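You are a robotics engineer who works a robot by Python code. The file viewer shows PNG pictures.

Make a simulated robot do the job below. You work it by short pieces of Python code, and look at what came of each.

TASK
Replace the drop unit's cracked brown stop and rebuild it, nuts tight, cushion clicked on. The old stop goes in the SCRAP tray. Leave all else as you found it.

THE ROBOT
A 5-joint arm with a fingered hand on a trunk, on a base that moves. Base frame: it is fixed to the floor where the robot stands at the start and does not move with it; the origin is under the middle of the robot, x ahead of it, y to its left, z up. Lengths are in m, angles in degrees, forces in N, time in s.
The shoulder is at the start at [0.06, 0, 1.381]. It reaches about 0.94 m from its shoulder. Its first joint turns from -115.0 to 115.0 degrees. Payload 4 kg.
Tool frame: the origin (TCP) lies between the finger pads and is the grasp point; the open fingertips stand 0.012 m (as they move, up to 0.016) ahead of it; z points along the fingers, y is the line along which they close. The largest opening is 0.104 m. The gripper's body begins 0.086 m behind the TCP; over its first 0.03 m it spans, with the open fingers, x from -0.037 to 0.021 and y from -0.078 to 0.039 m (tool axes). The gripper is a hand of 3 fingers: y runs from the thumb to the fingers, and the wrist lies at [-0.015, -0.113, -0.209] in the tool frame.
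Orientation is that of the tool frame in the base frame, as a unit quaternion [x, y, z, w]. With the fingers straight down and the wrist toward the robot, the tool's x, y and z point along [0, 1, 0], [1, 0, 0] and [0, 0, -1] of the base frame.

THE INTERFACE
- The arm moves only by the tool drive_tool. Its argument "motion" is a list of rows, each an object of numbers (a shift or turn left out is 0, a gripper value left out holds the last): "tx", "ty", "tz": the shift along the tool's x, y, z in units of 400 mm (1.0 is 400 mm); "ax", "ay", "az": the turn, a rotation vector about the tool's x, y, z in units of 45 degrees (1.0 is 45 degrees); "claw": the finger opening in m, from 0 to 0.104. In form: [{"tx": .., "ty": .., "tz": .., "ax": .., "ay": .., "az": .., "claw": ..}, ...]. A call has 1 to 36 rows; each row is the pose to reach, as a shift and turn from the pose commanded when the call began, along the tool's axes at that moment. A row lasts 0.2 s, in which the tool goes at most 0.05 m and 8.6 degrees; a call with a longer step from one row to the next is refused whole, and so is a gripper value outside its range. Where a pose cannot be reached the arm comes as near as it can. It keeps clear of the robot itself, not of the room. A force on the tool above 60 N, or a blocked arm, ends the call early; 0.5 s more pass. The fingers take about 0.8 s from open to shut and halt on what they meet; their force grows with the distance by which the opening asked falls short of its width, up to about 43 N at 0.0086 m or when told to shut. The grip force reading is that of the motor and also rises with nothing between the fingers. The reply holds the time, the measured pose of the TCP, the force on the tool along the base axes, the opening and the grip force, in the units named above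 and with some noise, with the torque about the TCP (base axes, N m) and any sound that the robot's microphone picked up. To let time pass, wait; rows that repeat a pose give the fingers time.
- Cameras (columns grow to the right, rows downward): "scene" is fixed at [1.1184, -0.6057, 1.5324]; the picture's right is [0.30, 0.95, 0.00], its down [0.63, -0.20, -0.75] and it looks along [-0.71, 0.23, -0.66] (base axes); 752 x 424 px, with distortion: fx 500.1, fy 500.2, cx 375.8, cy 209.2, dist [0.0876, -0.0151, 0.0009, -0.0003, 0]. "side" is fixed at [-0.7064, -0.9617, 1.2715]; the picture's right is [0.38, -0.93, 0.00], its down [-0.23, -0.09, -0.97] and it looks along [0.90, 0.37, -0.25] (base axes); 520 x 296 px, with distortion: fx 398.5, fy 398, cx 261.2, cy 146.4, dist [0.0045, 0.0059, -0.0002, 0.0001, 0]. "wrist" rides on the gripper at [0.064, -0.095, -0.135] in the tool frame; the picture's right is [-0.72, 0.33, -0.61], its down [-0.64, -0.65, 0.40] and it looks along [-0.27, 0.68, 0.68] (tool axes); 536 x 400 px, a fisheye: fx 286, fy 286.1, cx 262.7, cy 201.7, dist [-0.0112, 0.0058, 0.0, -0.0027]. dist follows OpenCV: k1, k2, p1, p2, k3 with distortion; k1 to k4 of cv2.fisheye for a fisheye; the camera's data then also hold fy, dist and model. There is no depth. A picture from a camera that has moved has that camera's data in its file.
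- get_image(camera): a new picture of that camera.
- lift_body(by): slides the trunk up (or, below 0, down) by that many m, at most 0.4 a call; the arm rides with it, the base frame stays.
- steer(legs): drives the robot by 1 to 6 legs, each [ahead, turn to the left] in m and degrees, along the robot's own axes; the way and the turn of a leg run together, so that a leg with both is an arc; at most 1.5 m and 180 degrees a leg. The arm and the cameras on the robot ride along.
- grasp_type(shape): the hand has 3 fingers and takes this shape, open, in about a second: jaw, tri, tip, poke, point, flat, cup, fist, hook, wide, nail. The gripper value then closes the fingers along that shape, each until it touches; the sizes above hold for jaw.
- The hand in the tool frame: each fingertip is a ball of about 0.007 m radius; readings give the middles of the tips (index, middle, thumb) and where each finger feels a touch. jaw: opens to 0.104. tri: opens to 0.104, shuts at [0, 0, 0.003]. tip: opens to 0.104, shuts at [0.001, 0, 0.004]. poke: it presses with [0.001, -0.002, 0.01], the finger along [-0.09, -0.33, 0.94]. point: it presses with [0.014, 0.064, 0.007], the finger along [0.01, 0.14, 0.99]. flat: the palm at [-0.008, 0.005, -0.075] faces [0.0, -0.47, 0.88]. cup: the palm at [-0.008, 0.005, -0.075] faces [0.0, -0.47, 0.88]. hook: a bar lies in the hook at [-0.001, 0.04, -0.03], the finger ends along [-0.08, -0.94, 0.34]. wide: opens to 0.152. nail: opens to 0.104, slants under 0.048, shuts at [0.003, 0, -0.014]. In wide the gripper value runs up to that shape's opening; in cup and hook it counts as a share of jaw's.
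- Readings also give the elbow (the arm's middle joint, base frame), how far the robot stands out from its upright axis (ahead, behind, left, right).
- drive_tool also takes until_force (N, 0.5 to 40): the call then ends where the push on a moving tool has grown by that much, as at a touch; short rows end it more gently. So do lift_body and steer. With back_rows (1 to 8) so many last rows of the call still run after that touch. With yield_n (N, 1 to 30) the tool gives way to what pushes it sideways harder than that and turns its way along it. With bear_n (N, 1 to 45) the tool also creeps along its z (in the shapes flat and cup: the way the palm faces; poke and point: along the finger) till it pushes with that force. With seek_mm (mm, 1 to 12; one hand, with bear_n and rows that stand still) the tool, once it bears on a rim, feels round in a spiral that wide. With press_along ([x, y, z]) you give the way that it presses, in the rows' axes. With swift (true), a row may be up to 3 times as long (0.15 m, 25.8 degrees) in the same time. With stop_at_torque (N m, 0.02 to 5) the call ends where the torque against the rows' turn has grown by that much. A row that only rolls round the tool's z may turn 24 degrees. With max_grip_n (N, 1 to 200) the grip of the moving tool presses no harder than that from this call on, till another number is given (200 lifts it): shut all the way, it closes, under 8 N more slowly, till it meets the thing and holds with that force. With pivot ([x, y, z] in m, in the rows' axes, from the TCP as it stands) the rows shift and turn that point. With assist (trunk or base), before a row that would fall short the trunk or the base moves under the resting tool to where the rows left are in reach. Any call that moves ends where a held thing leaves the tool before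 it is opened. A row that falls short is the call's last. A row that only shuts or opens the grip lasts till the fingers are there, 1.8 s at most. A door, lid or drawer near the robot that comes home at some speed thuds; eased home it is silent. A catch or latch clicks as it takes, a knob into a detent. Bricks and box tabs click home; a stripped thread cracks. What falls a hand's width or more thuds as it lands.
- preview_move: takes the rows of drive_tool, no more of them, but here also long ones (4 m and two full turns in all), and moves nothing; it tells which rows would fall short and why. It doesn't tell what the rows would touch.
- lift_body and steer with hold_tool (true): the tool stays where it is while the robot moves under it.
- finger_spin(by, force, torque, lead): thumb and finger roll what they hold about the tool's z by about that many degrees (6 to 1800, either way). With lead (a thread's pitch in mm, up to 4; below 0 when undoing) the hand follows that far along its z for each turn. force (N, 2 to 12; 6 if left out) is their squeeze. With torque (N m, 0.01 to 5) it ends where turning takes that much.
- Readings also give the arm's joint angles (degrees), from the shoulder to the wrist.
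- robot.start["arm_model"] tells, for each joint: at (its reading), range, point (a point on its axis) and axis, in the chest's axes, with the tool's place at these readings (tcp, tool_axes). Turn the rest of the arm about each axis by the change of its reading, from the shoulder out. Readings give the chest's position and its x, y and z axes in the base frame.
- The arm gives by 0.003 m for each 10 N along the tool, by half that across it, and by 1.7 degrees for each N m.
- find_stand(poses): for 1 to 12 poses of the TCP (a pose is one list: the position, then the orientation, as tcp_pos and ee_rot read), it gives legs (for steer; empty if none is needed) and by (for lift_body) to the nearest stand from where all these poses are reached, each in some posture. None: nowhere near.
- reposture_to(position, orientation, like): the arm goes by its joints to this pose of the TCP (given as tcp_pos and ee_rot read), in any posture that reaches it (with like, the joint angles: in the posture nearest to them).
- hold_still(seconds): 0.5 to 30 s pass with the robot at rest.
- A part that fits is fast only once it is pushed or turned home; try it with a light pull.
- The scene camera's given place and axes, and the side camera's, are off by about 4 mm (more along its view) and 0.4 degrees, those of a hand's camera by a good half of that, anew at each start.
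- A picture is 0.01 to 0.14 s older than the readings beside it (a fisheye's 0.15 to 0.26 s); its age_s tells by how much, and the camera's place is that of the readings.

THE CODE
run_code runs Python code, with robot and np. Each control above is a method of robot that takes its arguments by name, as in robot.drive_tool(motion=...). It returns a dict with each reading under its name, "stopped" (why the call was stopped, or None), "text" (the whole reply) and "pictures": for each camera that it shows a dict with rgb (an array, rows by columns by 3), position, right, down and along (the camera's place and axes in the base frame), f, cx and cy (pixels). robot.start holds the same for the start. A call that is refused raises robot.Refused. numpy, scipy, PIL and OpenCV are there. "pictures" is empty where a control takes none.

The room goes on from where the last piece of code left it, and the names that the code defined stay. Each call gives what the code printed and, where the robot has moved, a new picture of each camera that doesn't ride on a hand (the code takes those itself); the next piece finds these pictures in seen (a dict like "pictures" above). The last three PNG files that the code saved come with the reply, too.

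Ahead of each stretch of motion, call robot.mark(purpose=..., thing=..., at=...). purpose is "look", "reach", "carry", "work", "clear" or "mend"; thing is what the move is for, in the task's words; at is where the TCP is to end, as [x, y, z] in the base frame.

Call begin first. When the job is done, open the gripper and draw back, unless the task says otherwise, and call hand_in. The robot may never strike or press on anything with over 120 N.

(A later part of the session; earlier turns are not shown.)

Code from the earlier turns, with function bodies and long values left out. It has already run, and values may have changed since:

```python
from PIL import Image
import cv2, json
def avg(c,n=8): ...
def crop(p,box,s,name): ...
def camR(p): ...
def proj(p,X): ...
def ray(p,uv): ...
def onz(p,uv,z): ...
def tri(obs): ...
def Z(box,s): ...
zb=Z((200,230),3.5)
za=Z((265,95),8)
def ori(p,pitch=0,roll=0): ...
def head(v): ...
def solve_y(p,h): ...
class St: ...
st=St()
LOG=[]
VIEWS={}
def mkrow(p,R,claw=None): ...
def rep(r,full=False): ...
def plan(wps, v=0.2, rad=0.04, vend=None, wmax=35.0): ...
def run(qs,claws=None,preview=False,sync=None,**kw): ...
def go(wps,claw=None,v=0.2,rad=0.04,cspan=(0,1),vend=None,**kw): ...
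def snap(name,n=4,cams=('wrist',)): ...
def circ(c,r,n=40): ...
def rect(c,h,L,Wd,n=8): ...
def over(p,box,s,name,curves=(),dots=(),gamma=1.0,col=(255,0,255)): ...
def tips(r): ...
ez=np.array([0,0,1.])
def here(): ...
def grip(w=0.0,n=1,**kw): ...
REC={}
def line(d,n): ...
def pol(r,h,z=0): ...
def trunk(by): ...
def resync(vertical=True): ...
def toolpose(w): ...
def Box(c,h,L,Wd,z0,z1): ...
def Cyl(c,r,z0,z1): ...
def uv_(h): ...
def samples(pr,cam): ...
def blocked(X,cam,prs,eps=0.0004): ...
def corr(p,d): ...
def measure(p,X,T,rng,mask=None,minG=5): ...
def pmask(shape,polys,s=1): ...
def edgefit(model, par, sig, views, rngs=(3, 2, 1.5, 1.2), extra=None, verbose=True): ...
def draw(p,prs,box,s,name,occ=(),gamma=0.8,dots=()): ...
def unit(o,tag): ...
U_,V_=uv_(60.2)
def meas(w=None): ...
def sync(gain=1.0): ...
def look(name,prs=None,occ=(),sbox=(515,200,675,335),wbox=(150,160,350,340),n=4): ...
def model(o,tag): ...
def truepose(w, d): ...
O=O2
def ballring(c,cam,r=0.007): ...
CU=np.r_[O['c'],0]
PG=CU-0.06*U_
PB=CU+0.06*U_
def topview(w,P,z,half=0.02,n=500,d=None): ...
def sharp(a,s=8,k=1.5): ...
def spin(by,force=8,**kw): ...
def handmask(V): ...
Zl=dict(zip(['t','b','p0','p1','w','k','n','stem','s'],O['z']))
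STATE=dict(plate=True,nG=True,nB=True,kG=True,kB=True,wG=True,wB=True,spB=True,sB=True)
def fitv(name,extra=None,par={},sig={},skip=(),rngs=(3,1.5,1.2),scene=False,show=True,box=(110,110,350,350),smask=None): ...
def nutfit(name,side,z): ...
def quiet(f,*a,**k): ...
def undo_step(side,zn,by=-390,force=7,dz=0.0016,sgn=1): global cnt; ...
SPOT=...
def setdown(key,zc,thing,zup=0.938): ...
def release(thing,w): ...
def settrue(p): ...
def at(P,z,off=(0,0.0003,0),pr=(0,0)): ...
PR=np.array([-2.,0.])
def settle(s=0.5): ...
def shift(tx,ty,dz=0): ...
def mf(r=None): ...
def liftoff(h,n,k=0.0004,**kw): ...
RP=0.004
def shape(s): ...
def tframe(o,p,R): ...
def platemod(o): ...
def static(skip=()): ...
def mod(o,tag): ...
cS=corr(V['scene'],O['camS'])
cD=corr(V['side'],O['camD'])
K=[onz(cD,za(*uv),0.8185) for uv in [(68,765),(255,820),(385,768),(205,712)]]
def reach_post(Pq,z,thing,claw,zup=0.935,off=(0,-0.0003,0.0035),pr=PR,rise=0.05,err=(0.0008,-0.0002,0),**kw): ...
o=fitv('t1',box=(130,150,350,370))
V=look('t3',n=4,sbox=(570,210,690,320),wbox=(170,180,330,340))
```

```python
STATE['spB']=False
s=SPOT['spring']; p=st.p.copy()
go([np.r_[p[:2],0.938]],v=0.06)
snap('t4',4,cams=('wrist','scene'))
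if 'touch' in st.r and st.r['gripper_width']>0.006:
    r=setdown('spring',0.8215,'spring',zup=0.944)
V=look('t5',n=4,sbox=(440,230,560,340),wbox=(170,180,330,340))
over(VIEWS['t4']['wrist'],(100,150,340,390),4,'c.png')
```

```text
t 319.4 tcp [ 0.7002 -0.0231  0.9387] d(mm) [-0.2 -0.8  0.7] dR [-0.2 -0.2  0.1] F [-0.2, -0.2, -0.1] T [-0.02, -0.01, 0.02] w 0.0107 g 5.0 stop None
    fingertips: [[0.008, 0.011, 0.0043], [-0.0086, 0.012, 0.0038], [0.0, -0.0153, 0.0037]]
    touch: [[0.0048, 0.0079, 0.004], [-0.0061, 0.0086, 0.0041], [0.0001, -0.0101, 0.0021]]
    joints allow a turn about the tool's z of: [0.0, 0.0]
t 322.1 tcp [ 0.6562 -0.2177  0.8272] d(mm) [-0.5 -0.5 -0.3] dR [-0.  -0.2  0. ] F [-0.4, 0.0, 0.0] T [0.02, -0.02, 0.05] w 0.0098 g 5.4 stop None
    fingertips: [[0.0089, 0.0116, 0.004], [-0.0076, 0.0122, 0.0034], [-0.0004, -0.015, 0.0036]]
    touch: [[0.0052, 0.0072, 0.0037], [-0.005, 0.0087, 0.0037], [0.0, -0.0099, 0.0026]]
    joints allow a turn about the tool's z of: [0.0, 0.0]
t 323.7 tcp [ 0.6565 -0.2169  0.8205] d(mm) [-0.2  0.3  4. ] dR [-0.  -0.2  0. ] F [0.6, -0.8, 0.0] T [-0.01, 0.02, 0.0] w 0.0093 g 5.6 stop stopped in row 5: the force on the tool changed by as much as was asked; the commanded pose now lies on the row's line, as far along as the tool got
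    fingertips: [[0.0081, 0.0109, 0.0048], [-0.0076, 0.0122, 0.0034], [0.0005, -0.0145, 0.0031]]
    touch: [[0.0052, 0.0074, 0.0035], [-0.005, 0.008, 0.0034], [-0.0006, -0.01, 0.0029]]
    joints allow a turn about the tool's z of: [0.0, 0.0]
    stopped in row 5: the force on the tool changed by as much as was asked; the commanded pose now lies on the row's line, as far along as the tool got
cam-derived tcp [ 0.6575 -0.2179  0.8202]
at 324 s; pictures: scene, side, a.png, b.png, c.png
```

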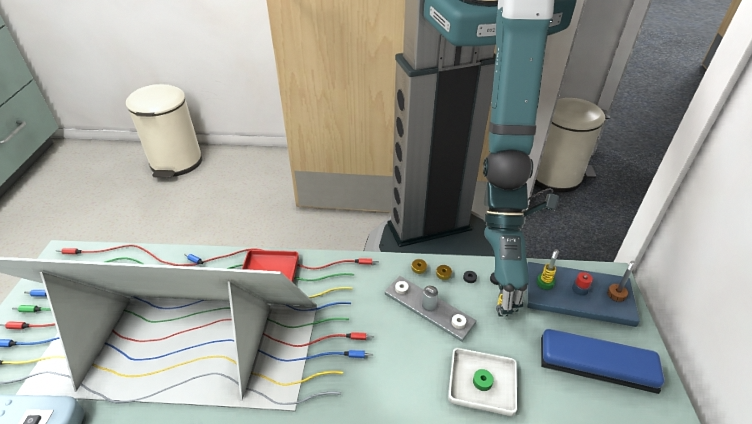

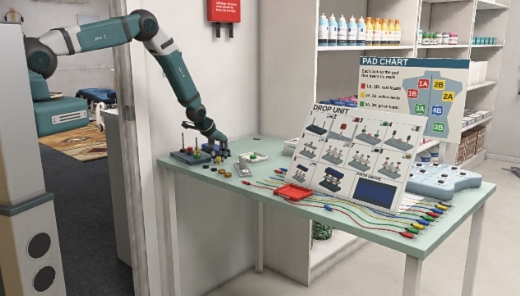

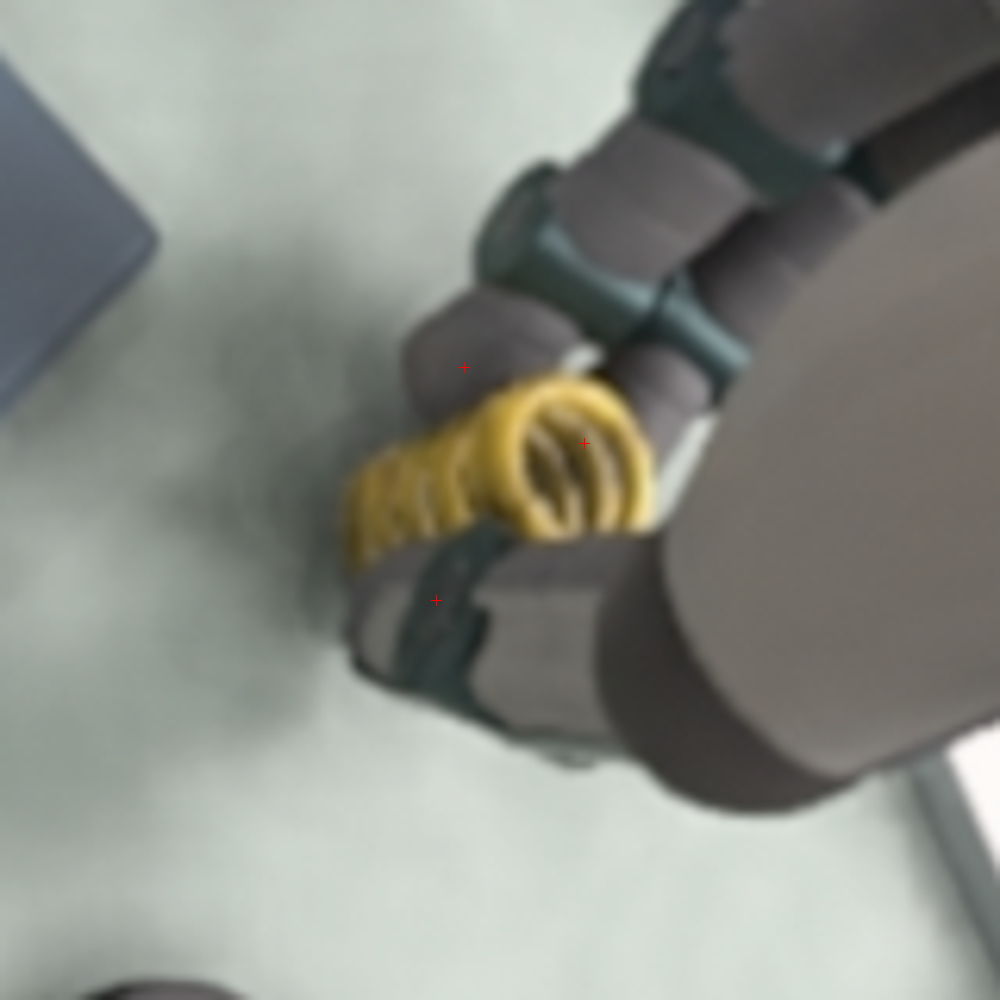

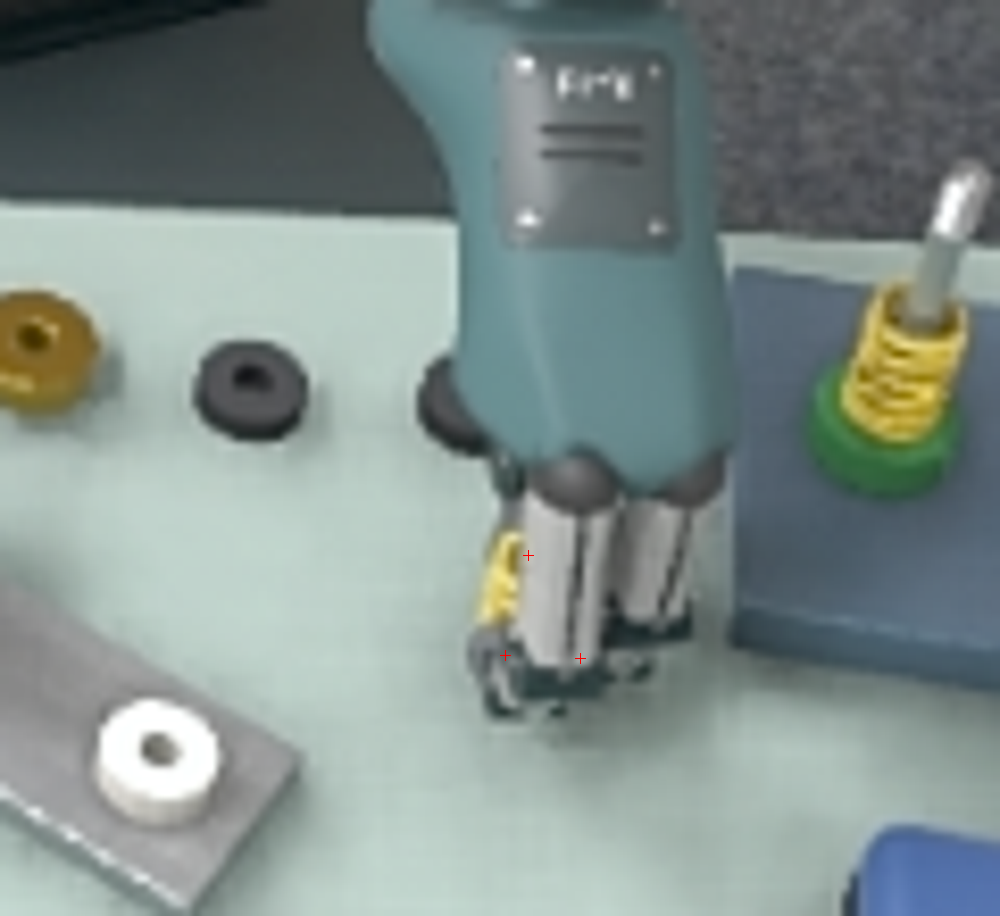

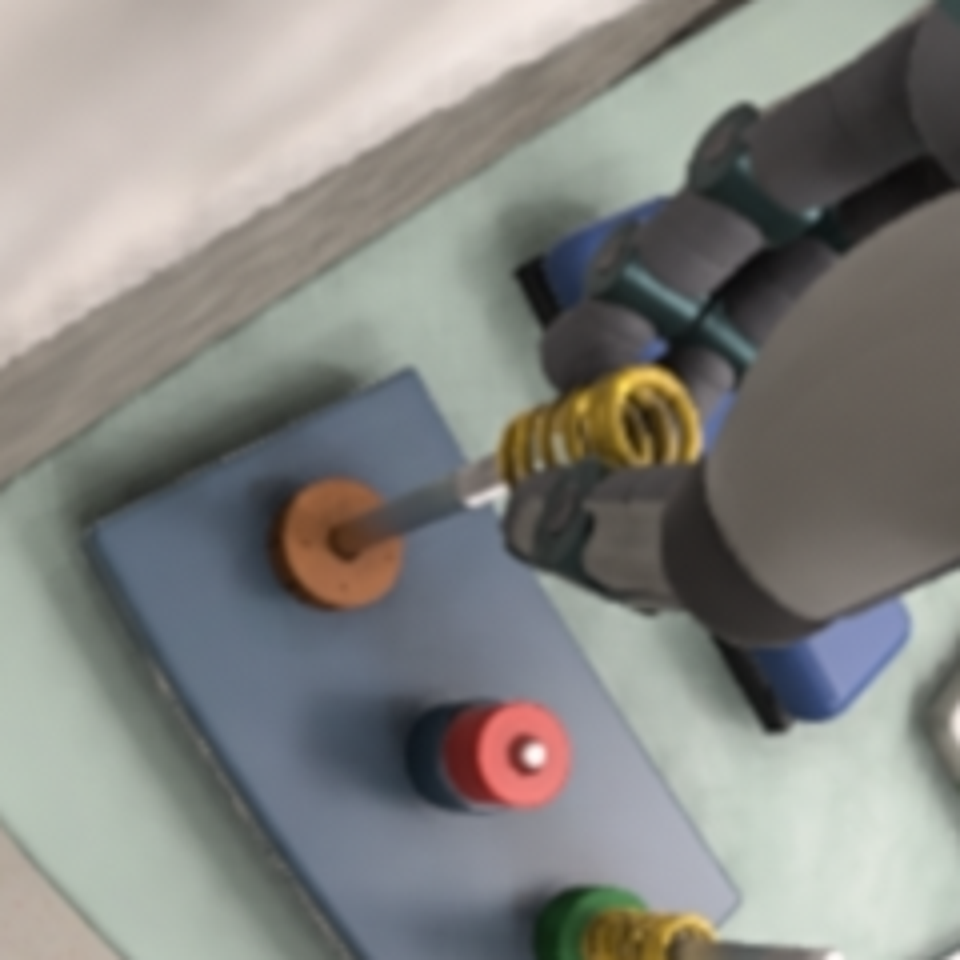

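```python
settrue([st.p[0],st.p[1],0.8204]); REC['spring_table']=(here().copy(),LOG[-1])
robot.mark(purpose='clear',thing='spring',at=(st.p+ez*0.04).tolist())
run([here()]*3,[0.018,0.027,0.036])
reach_post(PB,0.847,'cracked brown stop',0.044,zup=0.94,off=(-0.0004,0,0),pr=np.array([0.,0]),rise=0.06)
r=run(line([0,0,-0.0135],4),until_force=2)
settle()
V=look('u1',sbox=(540,190,700,335)); o=fitv('u1',box=(130,150,350,370)); over(V['side'],(160,110,225,170),15,'c.png')
```

```text
t 334.7 tcp [ 0.6565 -0.2169  0.8204] d(mm) [-0.2  0.3  0. ] dR [-0.  -0.2  0. ] F [0.7, 0.0, 0.7] T [-0.02, -0.02, 0.02] w 0.0316 g 0.1 stop None
    mean force: [0.01, 0.06, 0.05]
    fingertips: [[0.008, 0.0257, 0.0051], [-0.0084, 0.0254, 0.0042], [0.0007, -0.0264, 0.0047]]
    joints allow a turn about the tool's z of: [0.0, 0.0]
t 337.8 tcp [ 0.7016 -0.0224  0.8465] d(mm) [ 1.2 -0.2 -0.5] dR [-0.2 -0.2  0.2] F [0.4, 0.6, -0.1] T [0.0, 0.0, 0.0] w 0.0404 g 0.0 stop None
    fingertips: [[0.0095, 0.0291, 0.005], [-0.0089, 0.0283, 0.004], [-0.0005, -0.03, 0.0041]]
    joints allow a turn about the tool's z of: [0.0, 0.0]
t 339.4 tcp [ 0.702  -0.0242  0.8331] d(mm) [ 1.6 -2.  -0.4] dR [-0.2 -0.2  0.1] F [-1.1, 0.4, 0.5] T [-0.01, -0.03, 0.02] w 0.0439 g 0.0 stop stopped in row 4: the force on the tool changed by as much as was asked; the commanded pose now lies on the row's line, as far along as the tool got
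    fingertips: [[0.0089, 0.0295, 0.0039], [-0.0089, 0.0283, 0.004], [-0.0005, -0.0304, 0.0025]]
    joints allow a turn about the tool's z of: [0.0, 0.0]
    stopped in row 4: the force on the tool changed by as much as was asked; the commanded pose now lies on the row's line, as far along as the tool got
t 339.9 tcp [ 0.702  -0.0243  0.8331] d(mm) [ 1.6 -2.1  0. ] dR [-0.2 -0.2  0.1] F [0.1, -0.3, 0.0] T [0.03, 0.04, -0.01] w 0.0444 g 0.1 stop None
    mean force: [0.14, 0.24, 0.11]
    fingertips: [[0.0089, 0.0295, 0.0039], [-0.0089, 0.0283, 0.004], [-0.0005, -0.0304, 0.0025]]
cam-derived tcp [ 0.7025 -0.0229  0.8327]
[('w', 85, 0.56)]
true tcp [ 0.7022 -0.0227  0.8322] true-cmd [ 1.8 -0.5 -0.9] tilt [-0.1  -0.11 -0.05]
post B in tool (mm) [-0.17 -1.03]
at 340 s; pictures: scene, side, b.png, a.png, c.png
```

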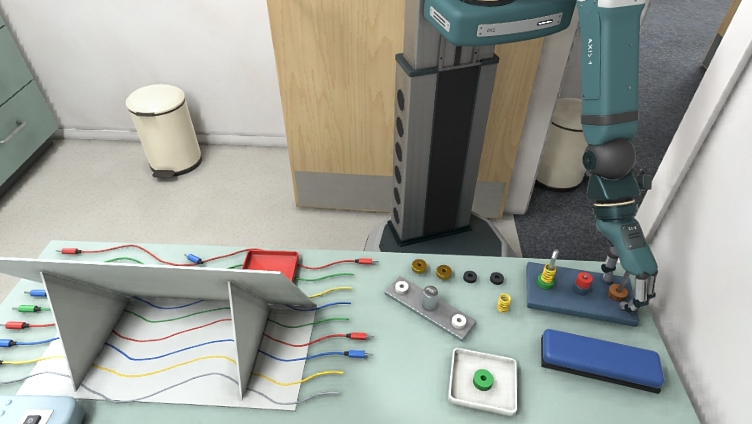

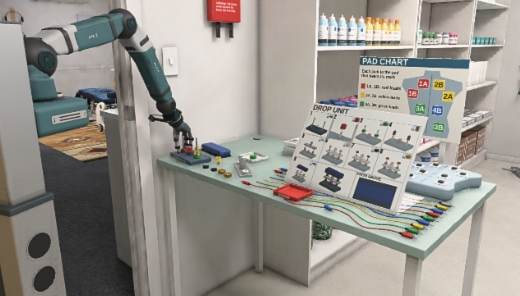

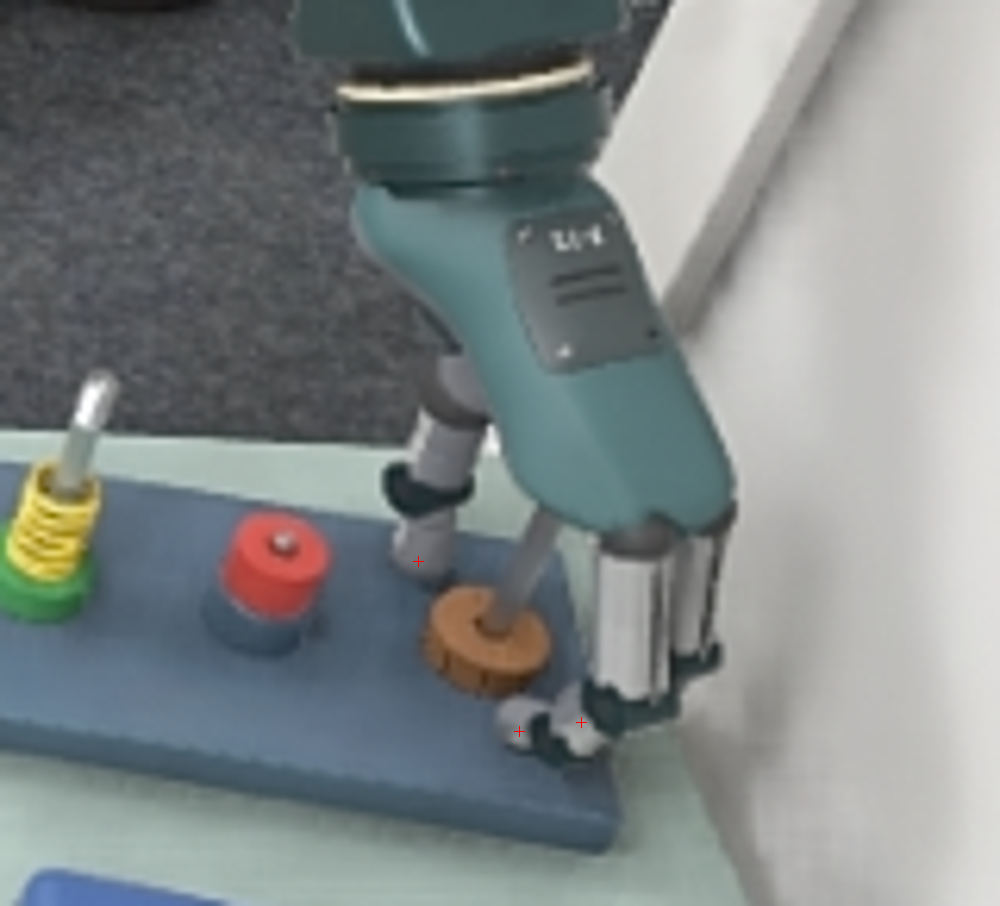

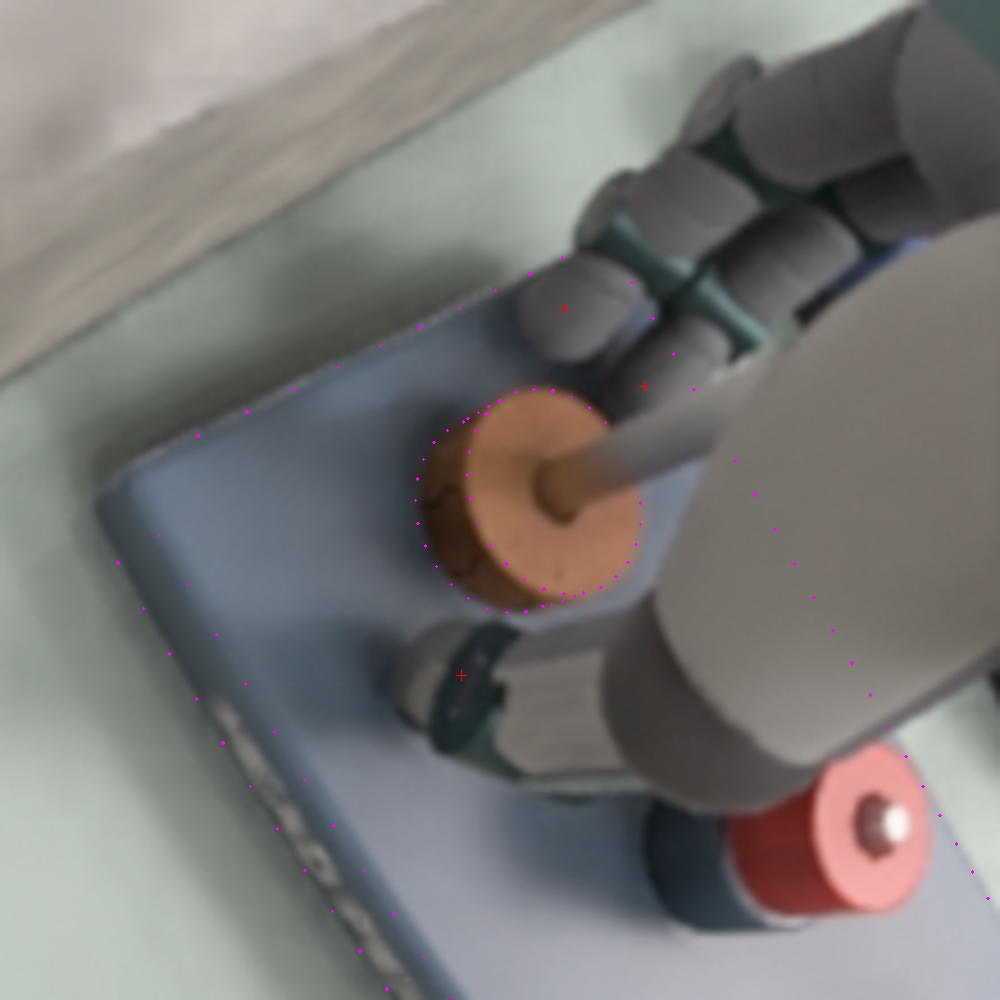

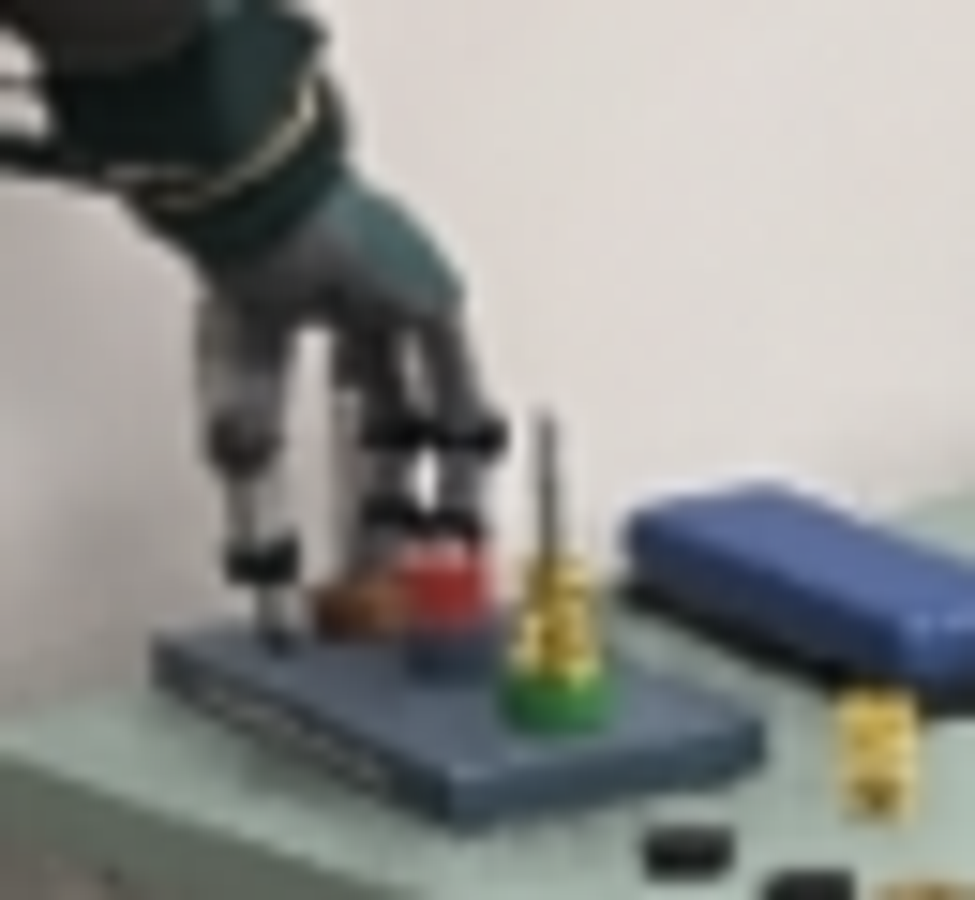

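```python
run([here()+[0,0,0.0004,0,0]],[0.036]); grip(0.0,max_grip_n=12)
snap('u2',3,cams=('wrist','scene'))
SCRAP=np.array([0.443,-0.601,0])
robot.mark(purpose='carry',thing='cracked brown stop',at=np.r_[SCRAP[:2],0.82].tolist())
r=liftoff(0.014,4,k=0.0008,until_force=10)
print(mf())
V=look('u3',n=4,sbox=(570,210,690,320),wbox=(170,180,330,340))
```

```text
t 341.0 tcp [ 0.7    -0.0231  0.8341] d(mm) [-0.4 -0.9  0.6] dR [-0.2 -0.2  0.1] F [0.6, -0.5, 0.6] T [0.01, -0.03, 0.02] w 0.0363 g 0.1 stop None
    fingertips: [[0.0094, 0.0245, 0.0034], [-0.009, 0.0239, 0.0032], [0.0007, -0.0233, 0.0017]]
    joints allow a turn about the tool's z of: [0.0, 0.0]
t 342.1 tcp [ 0.7003 -0.0231  0.8338] d(mm) [-0.1 -0.9  0.3] dR [-0.2 -0.2  0.1] F [0.8, 0.4, 0.6] T [-0.02, 0.05, 0.01] w 0.0246 g 9.2 stop None
    mean force: [0.8, 0.01, -0.05]
    fingertips: [[0.0095, 0.0183, 0.0039], [-0.0085, 0.0191, 0.0041], [0.0004, -0.0182, 0.0012]]
    touch: [[0.0058, 0.0142, 0.0043], [-0.0074, 0.0142, 0.0032], [-0.0003, -0.013, 0.0017]]
    joints allow a turn about the tool's z of: [0.0, 0.0]
t 343.4 tcp [ 0.7013 -0.0237  0.8482] d(mm) [ 0.3 -1.5  0.7] dR [-0.2 -0.2  0.2] F [-0.1, 0.1, 0.8] T [-0.02, 0.0, 0.0] w 0.023 g 9.5 stop None
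    fingertips: [[0.0095, 0.0183, 0.0039], [-0.0076, 0.0191, 0.004], [0.0002, -0.0194, 0.0034]]
    touch: [[0.0059, 0.0137, 0.0038], [-0.0084, 0.0136, 0.0044], [-0.0003, -0.0136, 0.0032]]
    joints allow a turn about the tool's z of: [0.0, 0.0]
[-0.1  0.1  0.8]
cam-derived tcp [ 0.7006 -0.0228  0.8479]
at 343 s; pictures: scene, side, a.png, b.png
```

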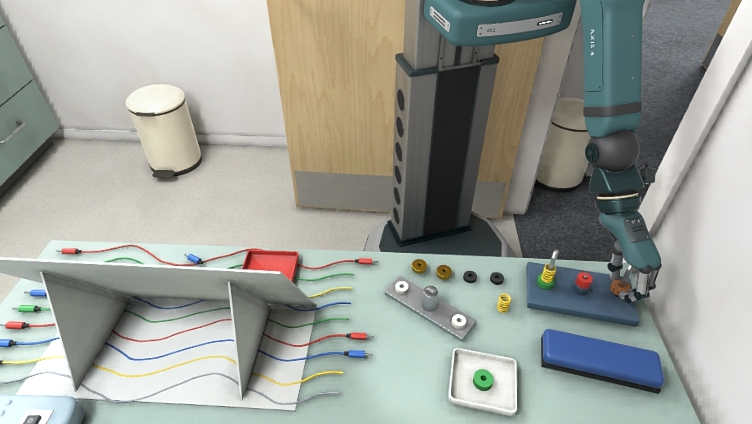

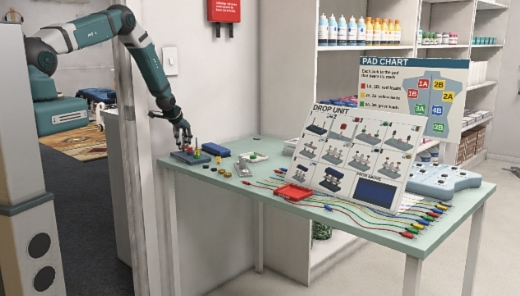

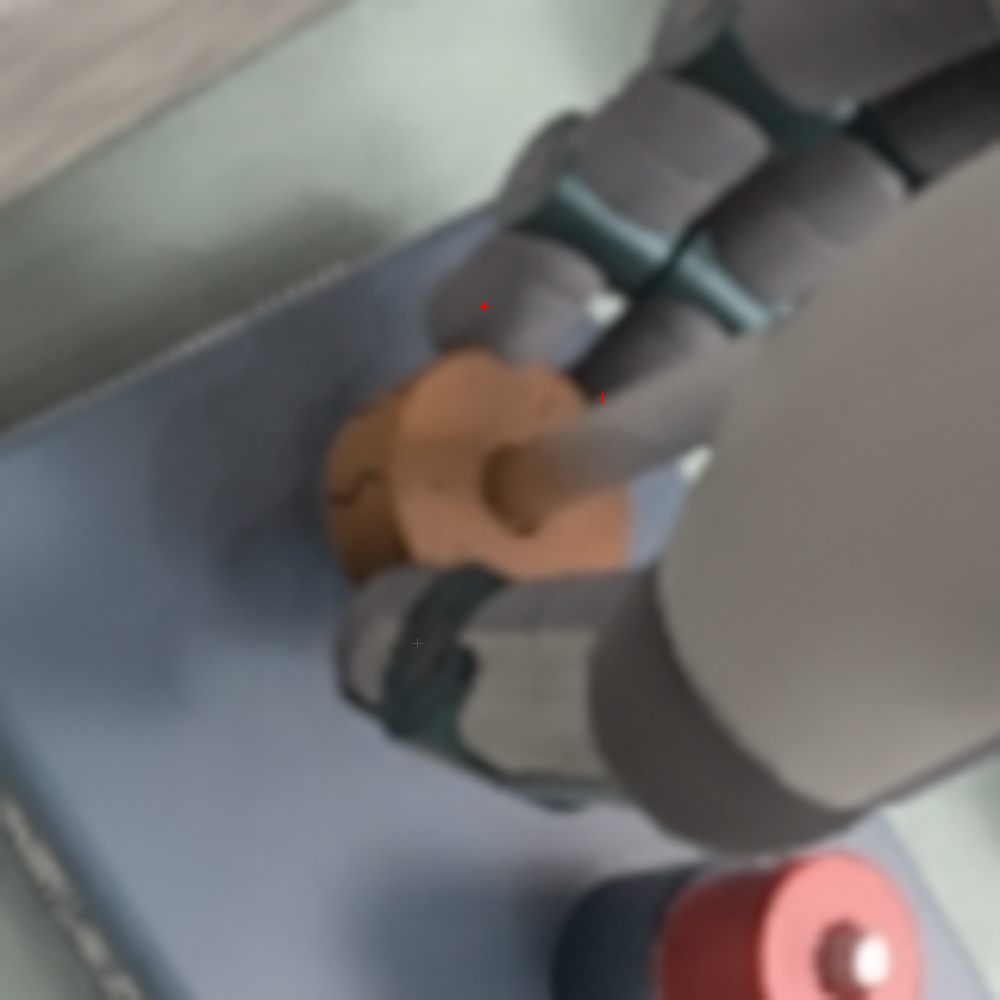

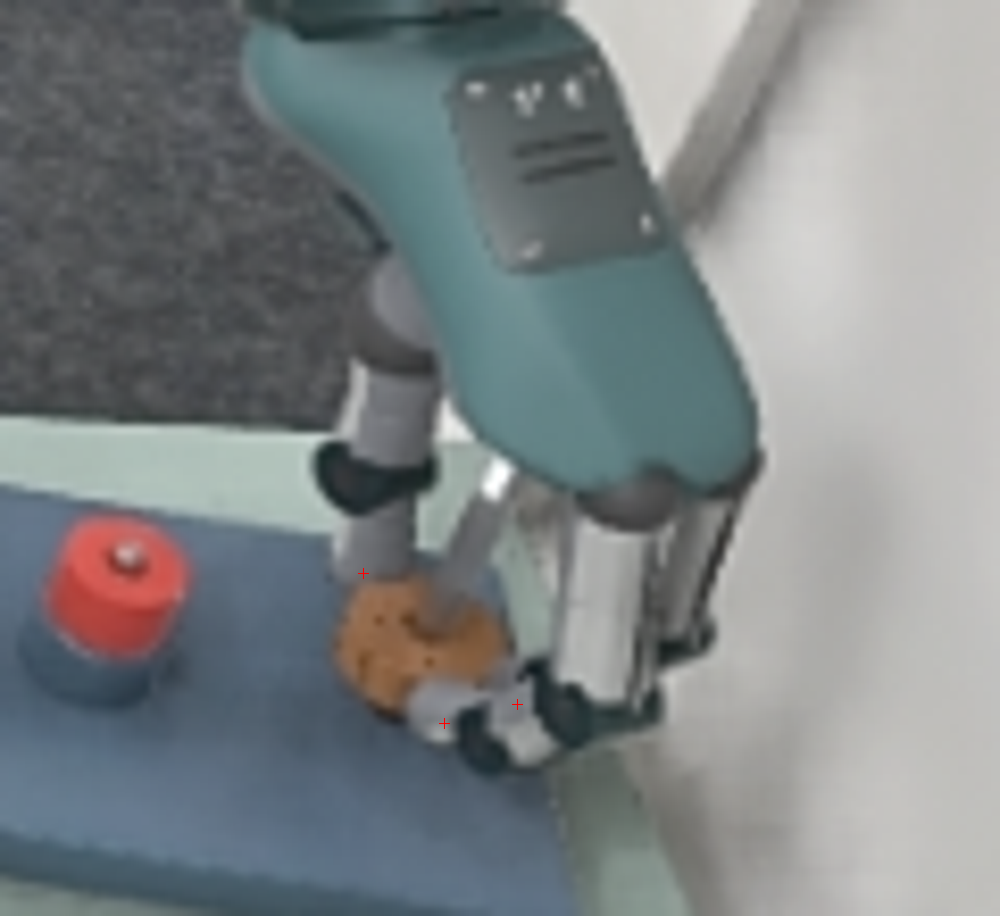

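```python
STATE['sB']=False
p=st.p.copy()
go([np.r_[p[:2],0.928]],v=0.06)
snap('u4',6,cams=('wrist','scene'))
assert 'touch' in st.r and st.r['gripper_width']>0.015
p=st.p.copy()
go([np.r_[p[:2],0.942],[0.60,-0.24,0.94],np.r_[SCRAP[:2],0.89],np.r_[SCRAP[:2],0.84]],rad=[0.012,0.08,0.04],v=0.22)
V=look('u5',n=4,sbox=(200,160,360,320),wbox=(0,0,536,400)); over(V['side'],(255,140,345,215),11,'c.png')
```

```text
t 345.5 tcp [ 0.7004 -0.0221  0.9302] d(mm) [-0.6  0.1  2.2] dR [-0.2 -0.2  0.2] F [-0.4, 0.4, -0.7] T [0.03, 0.01, 0.0] w 0.0229 g 10.4 stop None
    fingertips: [[0.0095, 0.0183, 0.0039], [-0.0076, 0.0191, 0.004], [0.0004, -0.0175, 0.0028]]
    touch: [[0.0064, 0.0147, 0.0036], [-0.0077, 0.0139, 0.0036], [-0.0003, -0.0129, 0.0038]]
    joints allow a turn about the tool's z of: [0.0, 0.0]
t 349.8 tcp [ 0.4447 -0.6041  0.8424] d(mm) [ 1.7 -3.1  2.4] dR [-0.2 -0.1 -0.1] F [-0.4, -0.3, -0.5] T [-0.05, -0.02, -0.04] w 0.0219 g 12.1 stop None
    fingertips: [[0.0091, 0.0169, 0.0041], [-0.0092, 0.0191, 0.0046], [0.0004, -0.0175, 0.0028]]
    touch: [[0.0057, 0.013, 0.0041], [-0.0084, 0.0141, 0.0042], [-0.0011, -0.0126, 0.0025]]
    joints allow a turn about the tool's z of: [0.0, 0.0]
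cam-derived tcp [ 0.445  -0.6032  0.8422]
at 350 s; pictures: scene, side, a.png, b.png, c.png
```

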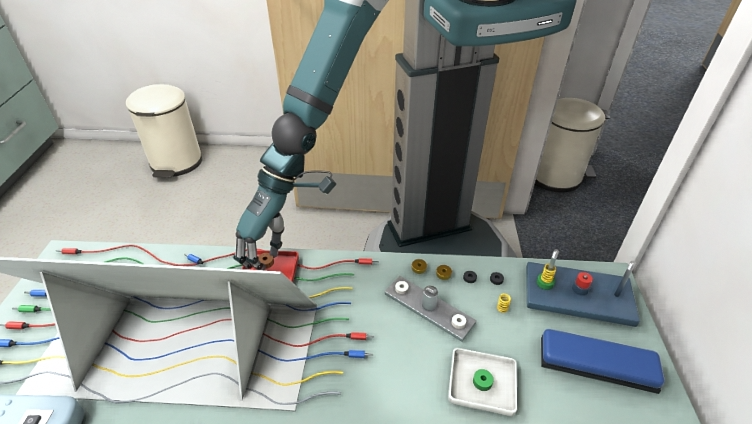

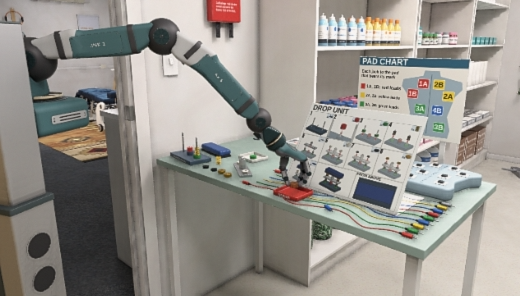

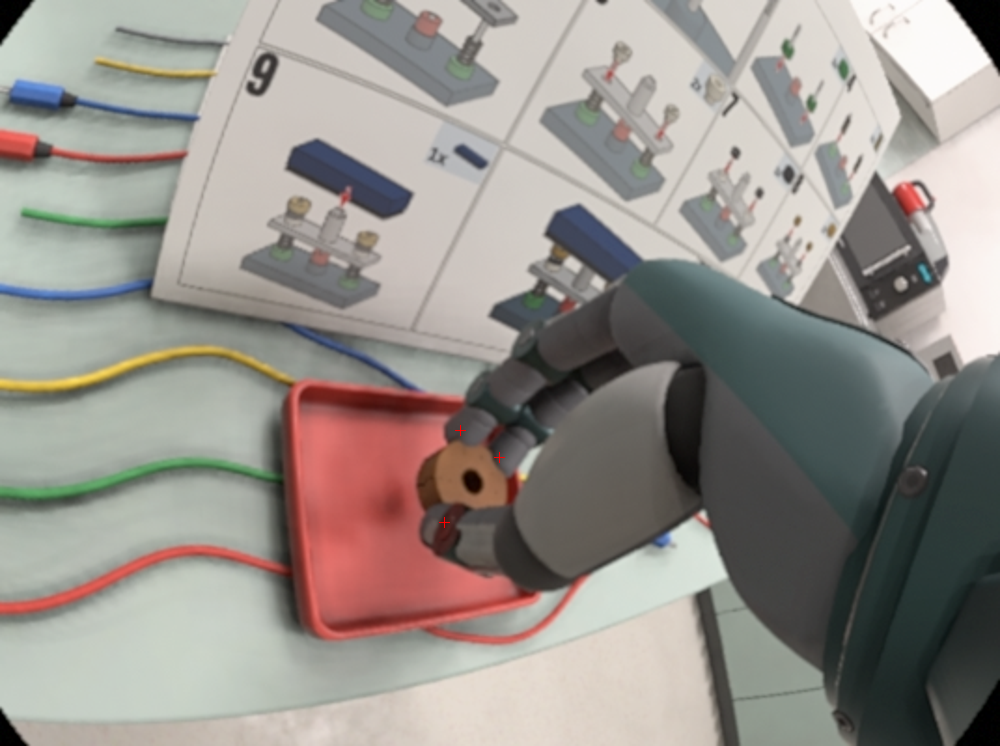

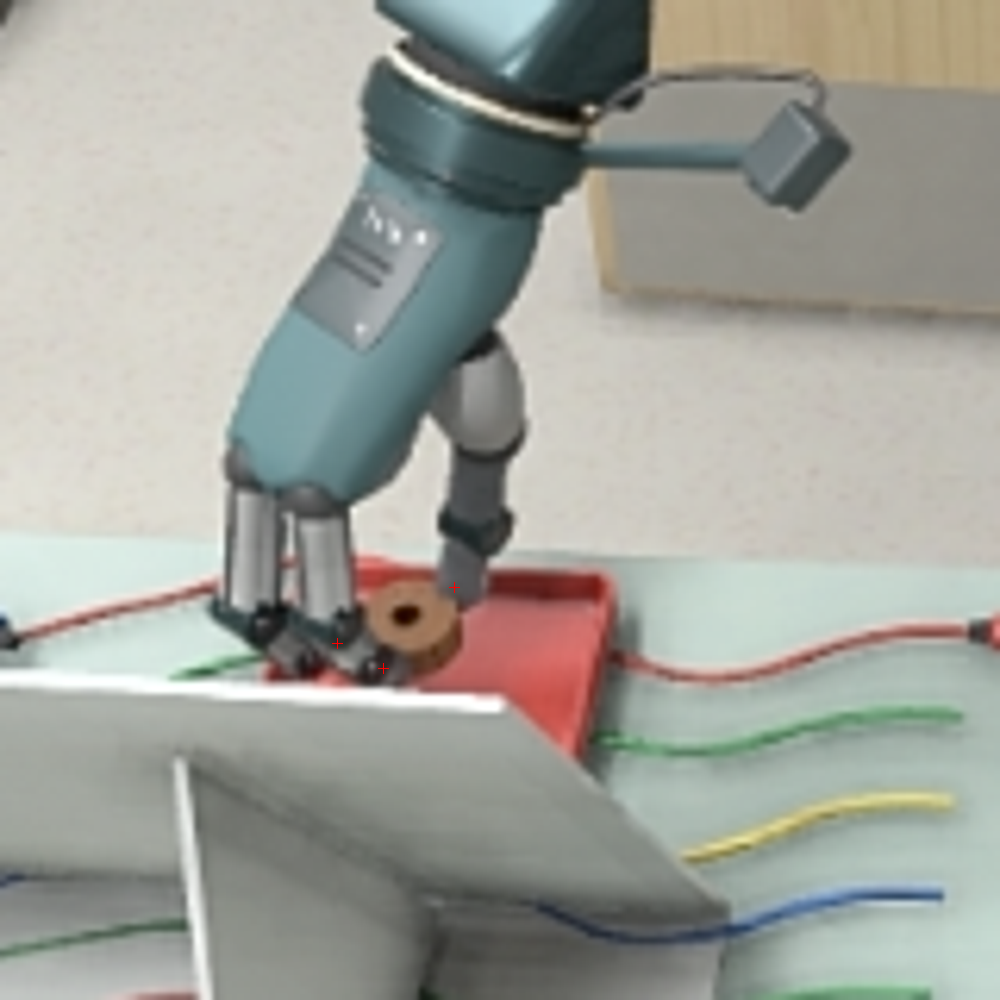

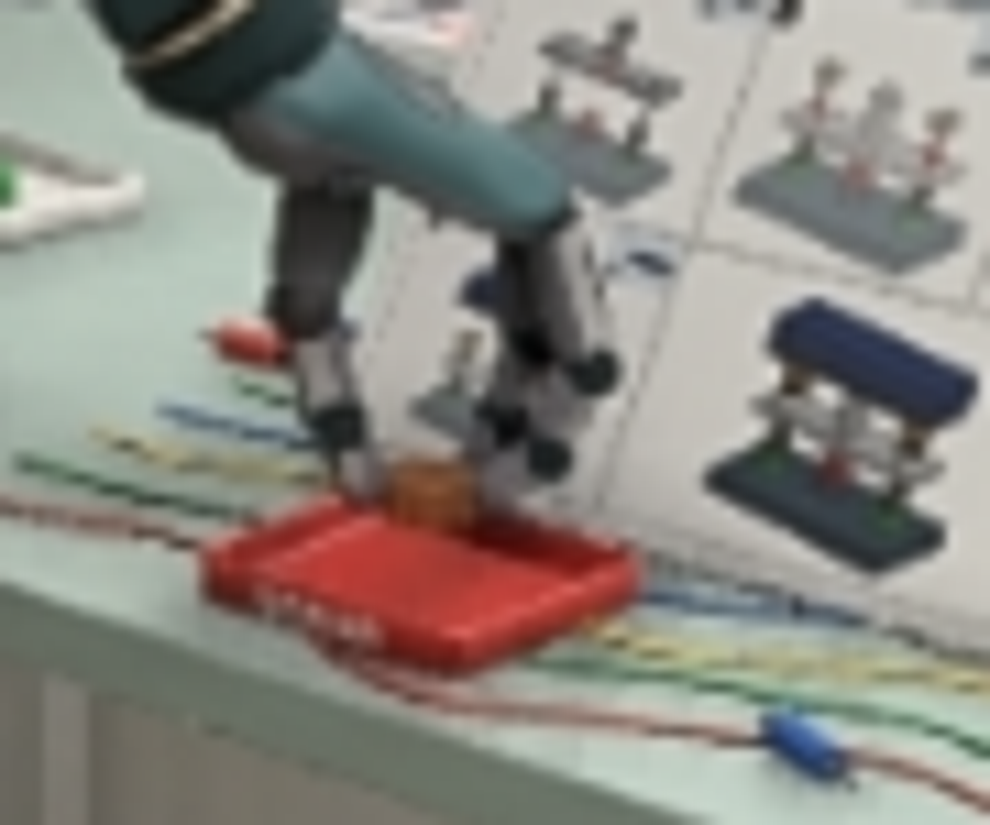

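```python
w=avg('wrist',14)
def rectify(w,c,right,down,Wm,Hm,ppm):
    nx,ny=int(Wm*ppm),int(Hm*ppm); gx,gy=np.meshgrid(np.arange(nx)/ppm,np.arange(ny)/ppm)
    X=c+gx.reshape(-1,1)*right+gy.reshape(-1,1)*down; U=proj(w,X).reshape(ny,nx,2).astype(np.float32); return cv2.remap(w['rgb'],U[...,0],U[...,1],cv2.INTER_CUBIC)
tl=np.array([0.694,-0.594,1.07]); bl=np.array([0.553,-0.538,0.804]); dn=(bl-tl)/np.linalg.norm(bl-tl)
Image.fromarray(sharp(rectify(corr(w,O['camW']),tl,np.array([-0.356,-0.934,0]),dn,0.42,0.305,3200),6,1.0)).save('c.png')
over(w,(280,0,480,130),6,'b.png')
go([shift(0,-0.004,-0.016)[:3]],v=0.06)
r=run(line([0,0,-0.014],6),until_force=2)
over(avg('wrist',2),(0,0,536,400),2,'a.png')
```

```text
t 350.6 tcp [ 0.4401 -0.599   0.8259] d(mm) [-0.8 -1.4  1.9] dR [-0.3  0.  -0.1] F [-0.6, 0.1, -0.4] T [-0.04, 0.01, 0.02] w 0.0219 g 11.8 stop None
    fingertips: [[0.0091, 0.0169, 0.0041], [-0.0092, 0.0191, 0.0046], [0.0004, -0.0175, 0.0028]]
    touch: [[0.006, 0.0125, 0.0044], [-0.0072, 0.0138, 0.0043], [-0.0012, -0.0135, 0.003]]
    joints allow a turn about the tool's z of: [0.0, 0.0]
t 352.4 tcp [ 0.4423 -0.5988  0.8176] d(mm) [ 1.4 -1.2  7.6] dR [-0.3 -0.2 -0.1] F [0.6, 0.2, 1.5] T [-0.01, -0.02, -0.01] w 0.0224 g 12.2 stop stopped in row 6: the force on the tool changed by as much as was asked; the commanded pose now lies on the row's line, as far along as the tool got
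    fingertips: [[0.0091, 0.0169, 0.0041], [-0.0084, 0.0174, 0.0045], [0.0004, -0.0175, 0.0028]]
    touch: [[0.0064, 0.0129, 0.0038], [-0.0076, 0.014, 0.0035], [-0.0011, -0.013, 0.0024]]
    joints allow a turn about the tool's z of: [0.0, 0.0]
    stopped in row 6: the force on the tool changed by as much as was asked; the commanded pose now lies on the row's line, as far along as the tool got
at 352 s; pictures: scene, side, c.png, b.png, a.png
```

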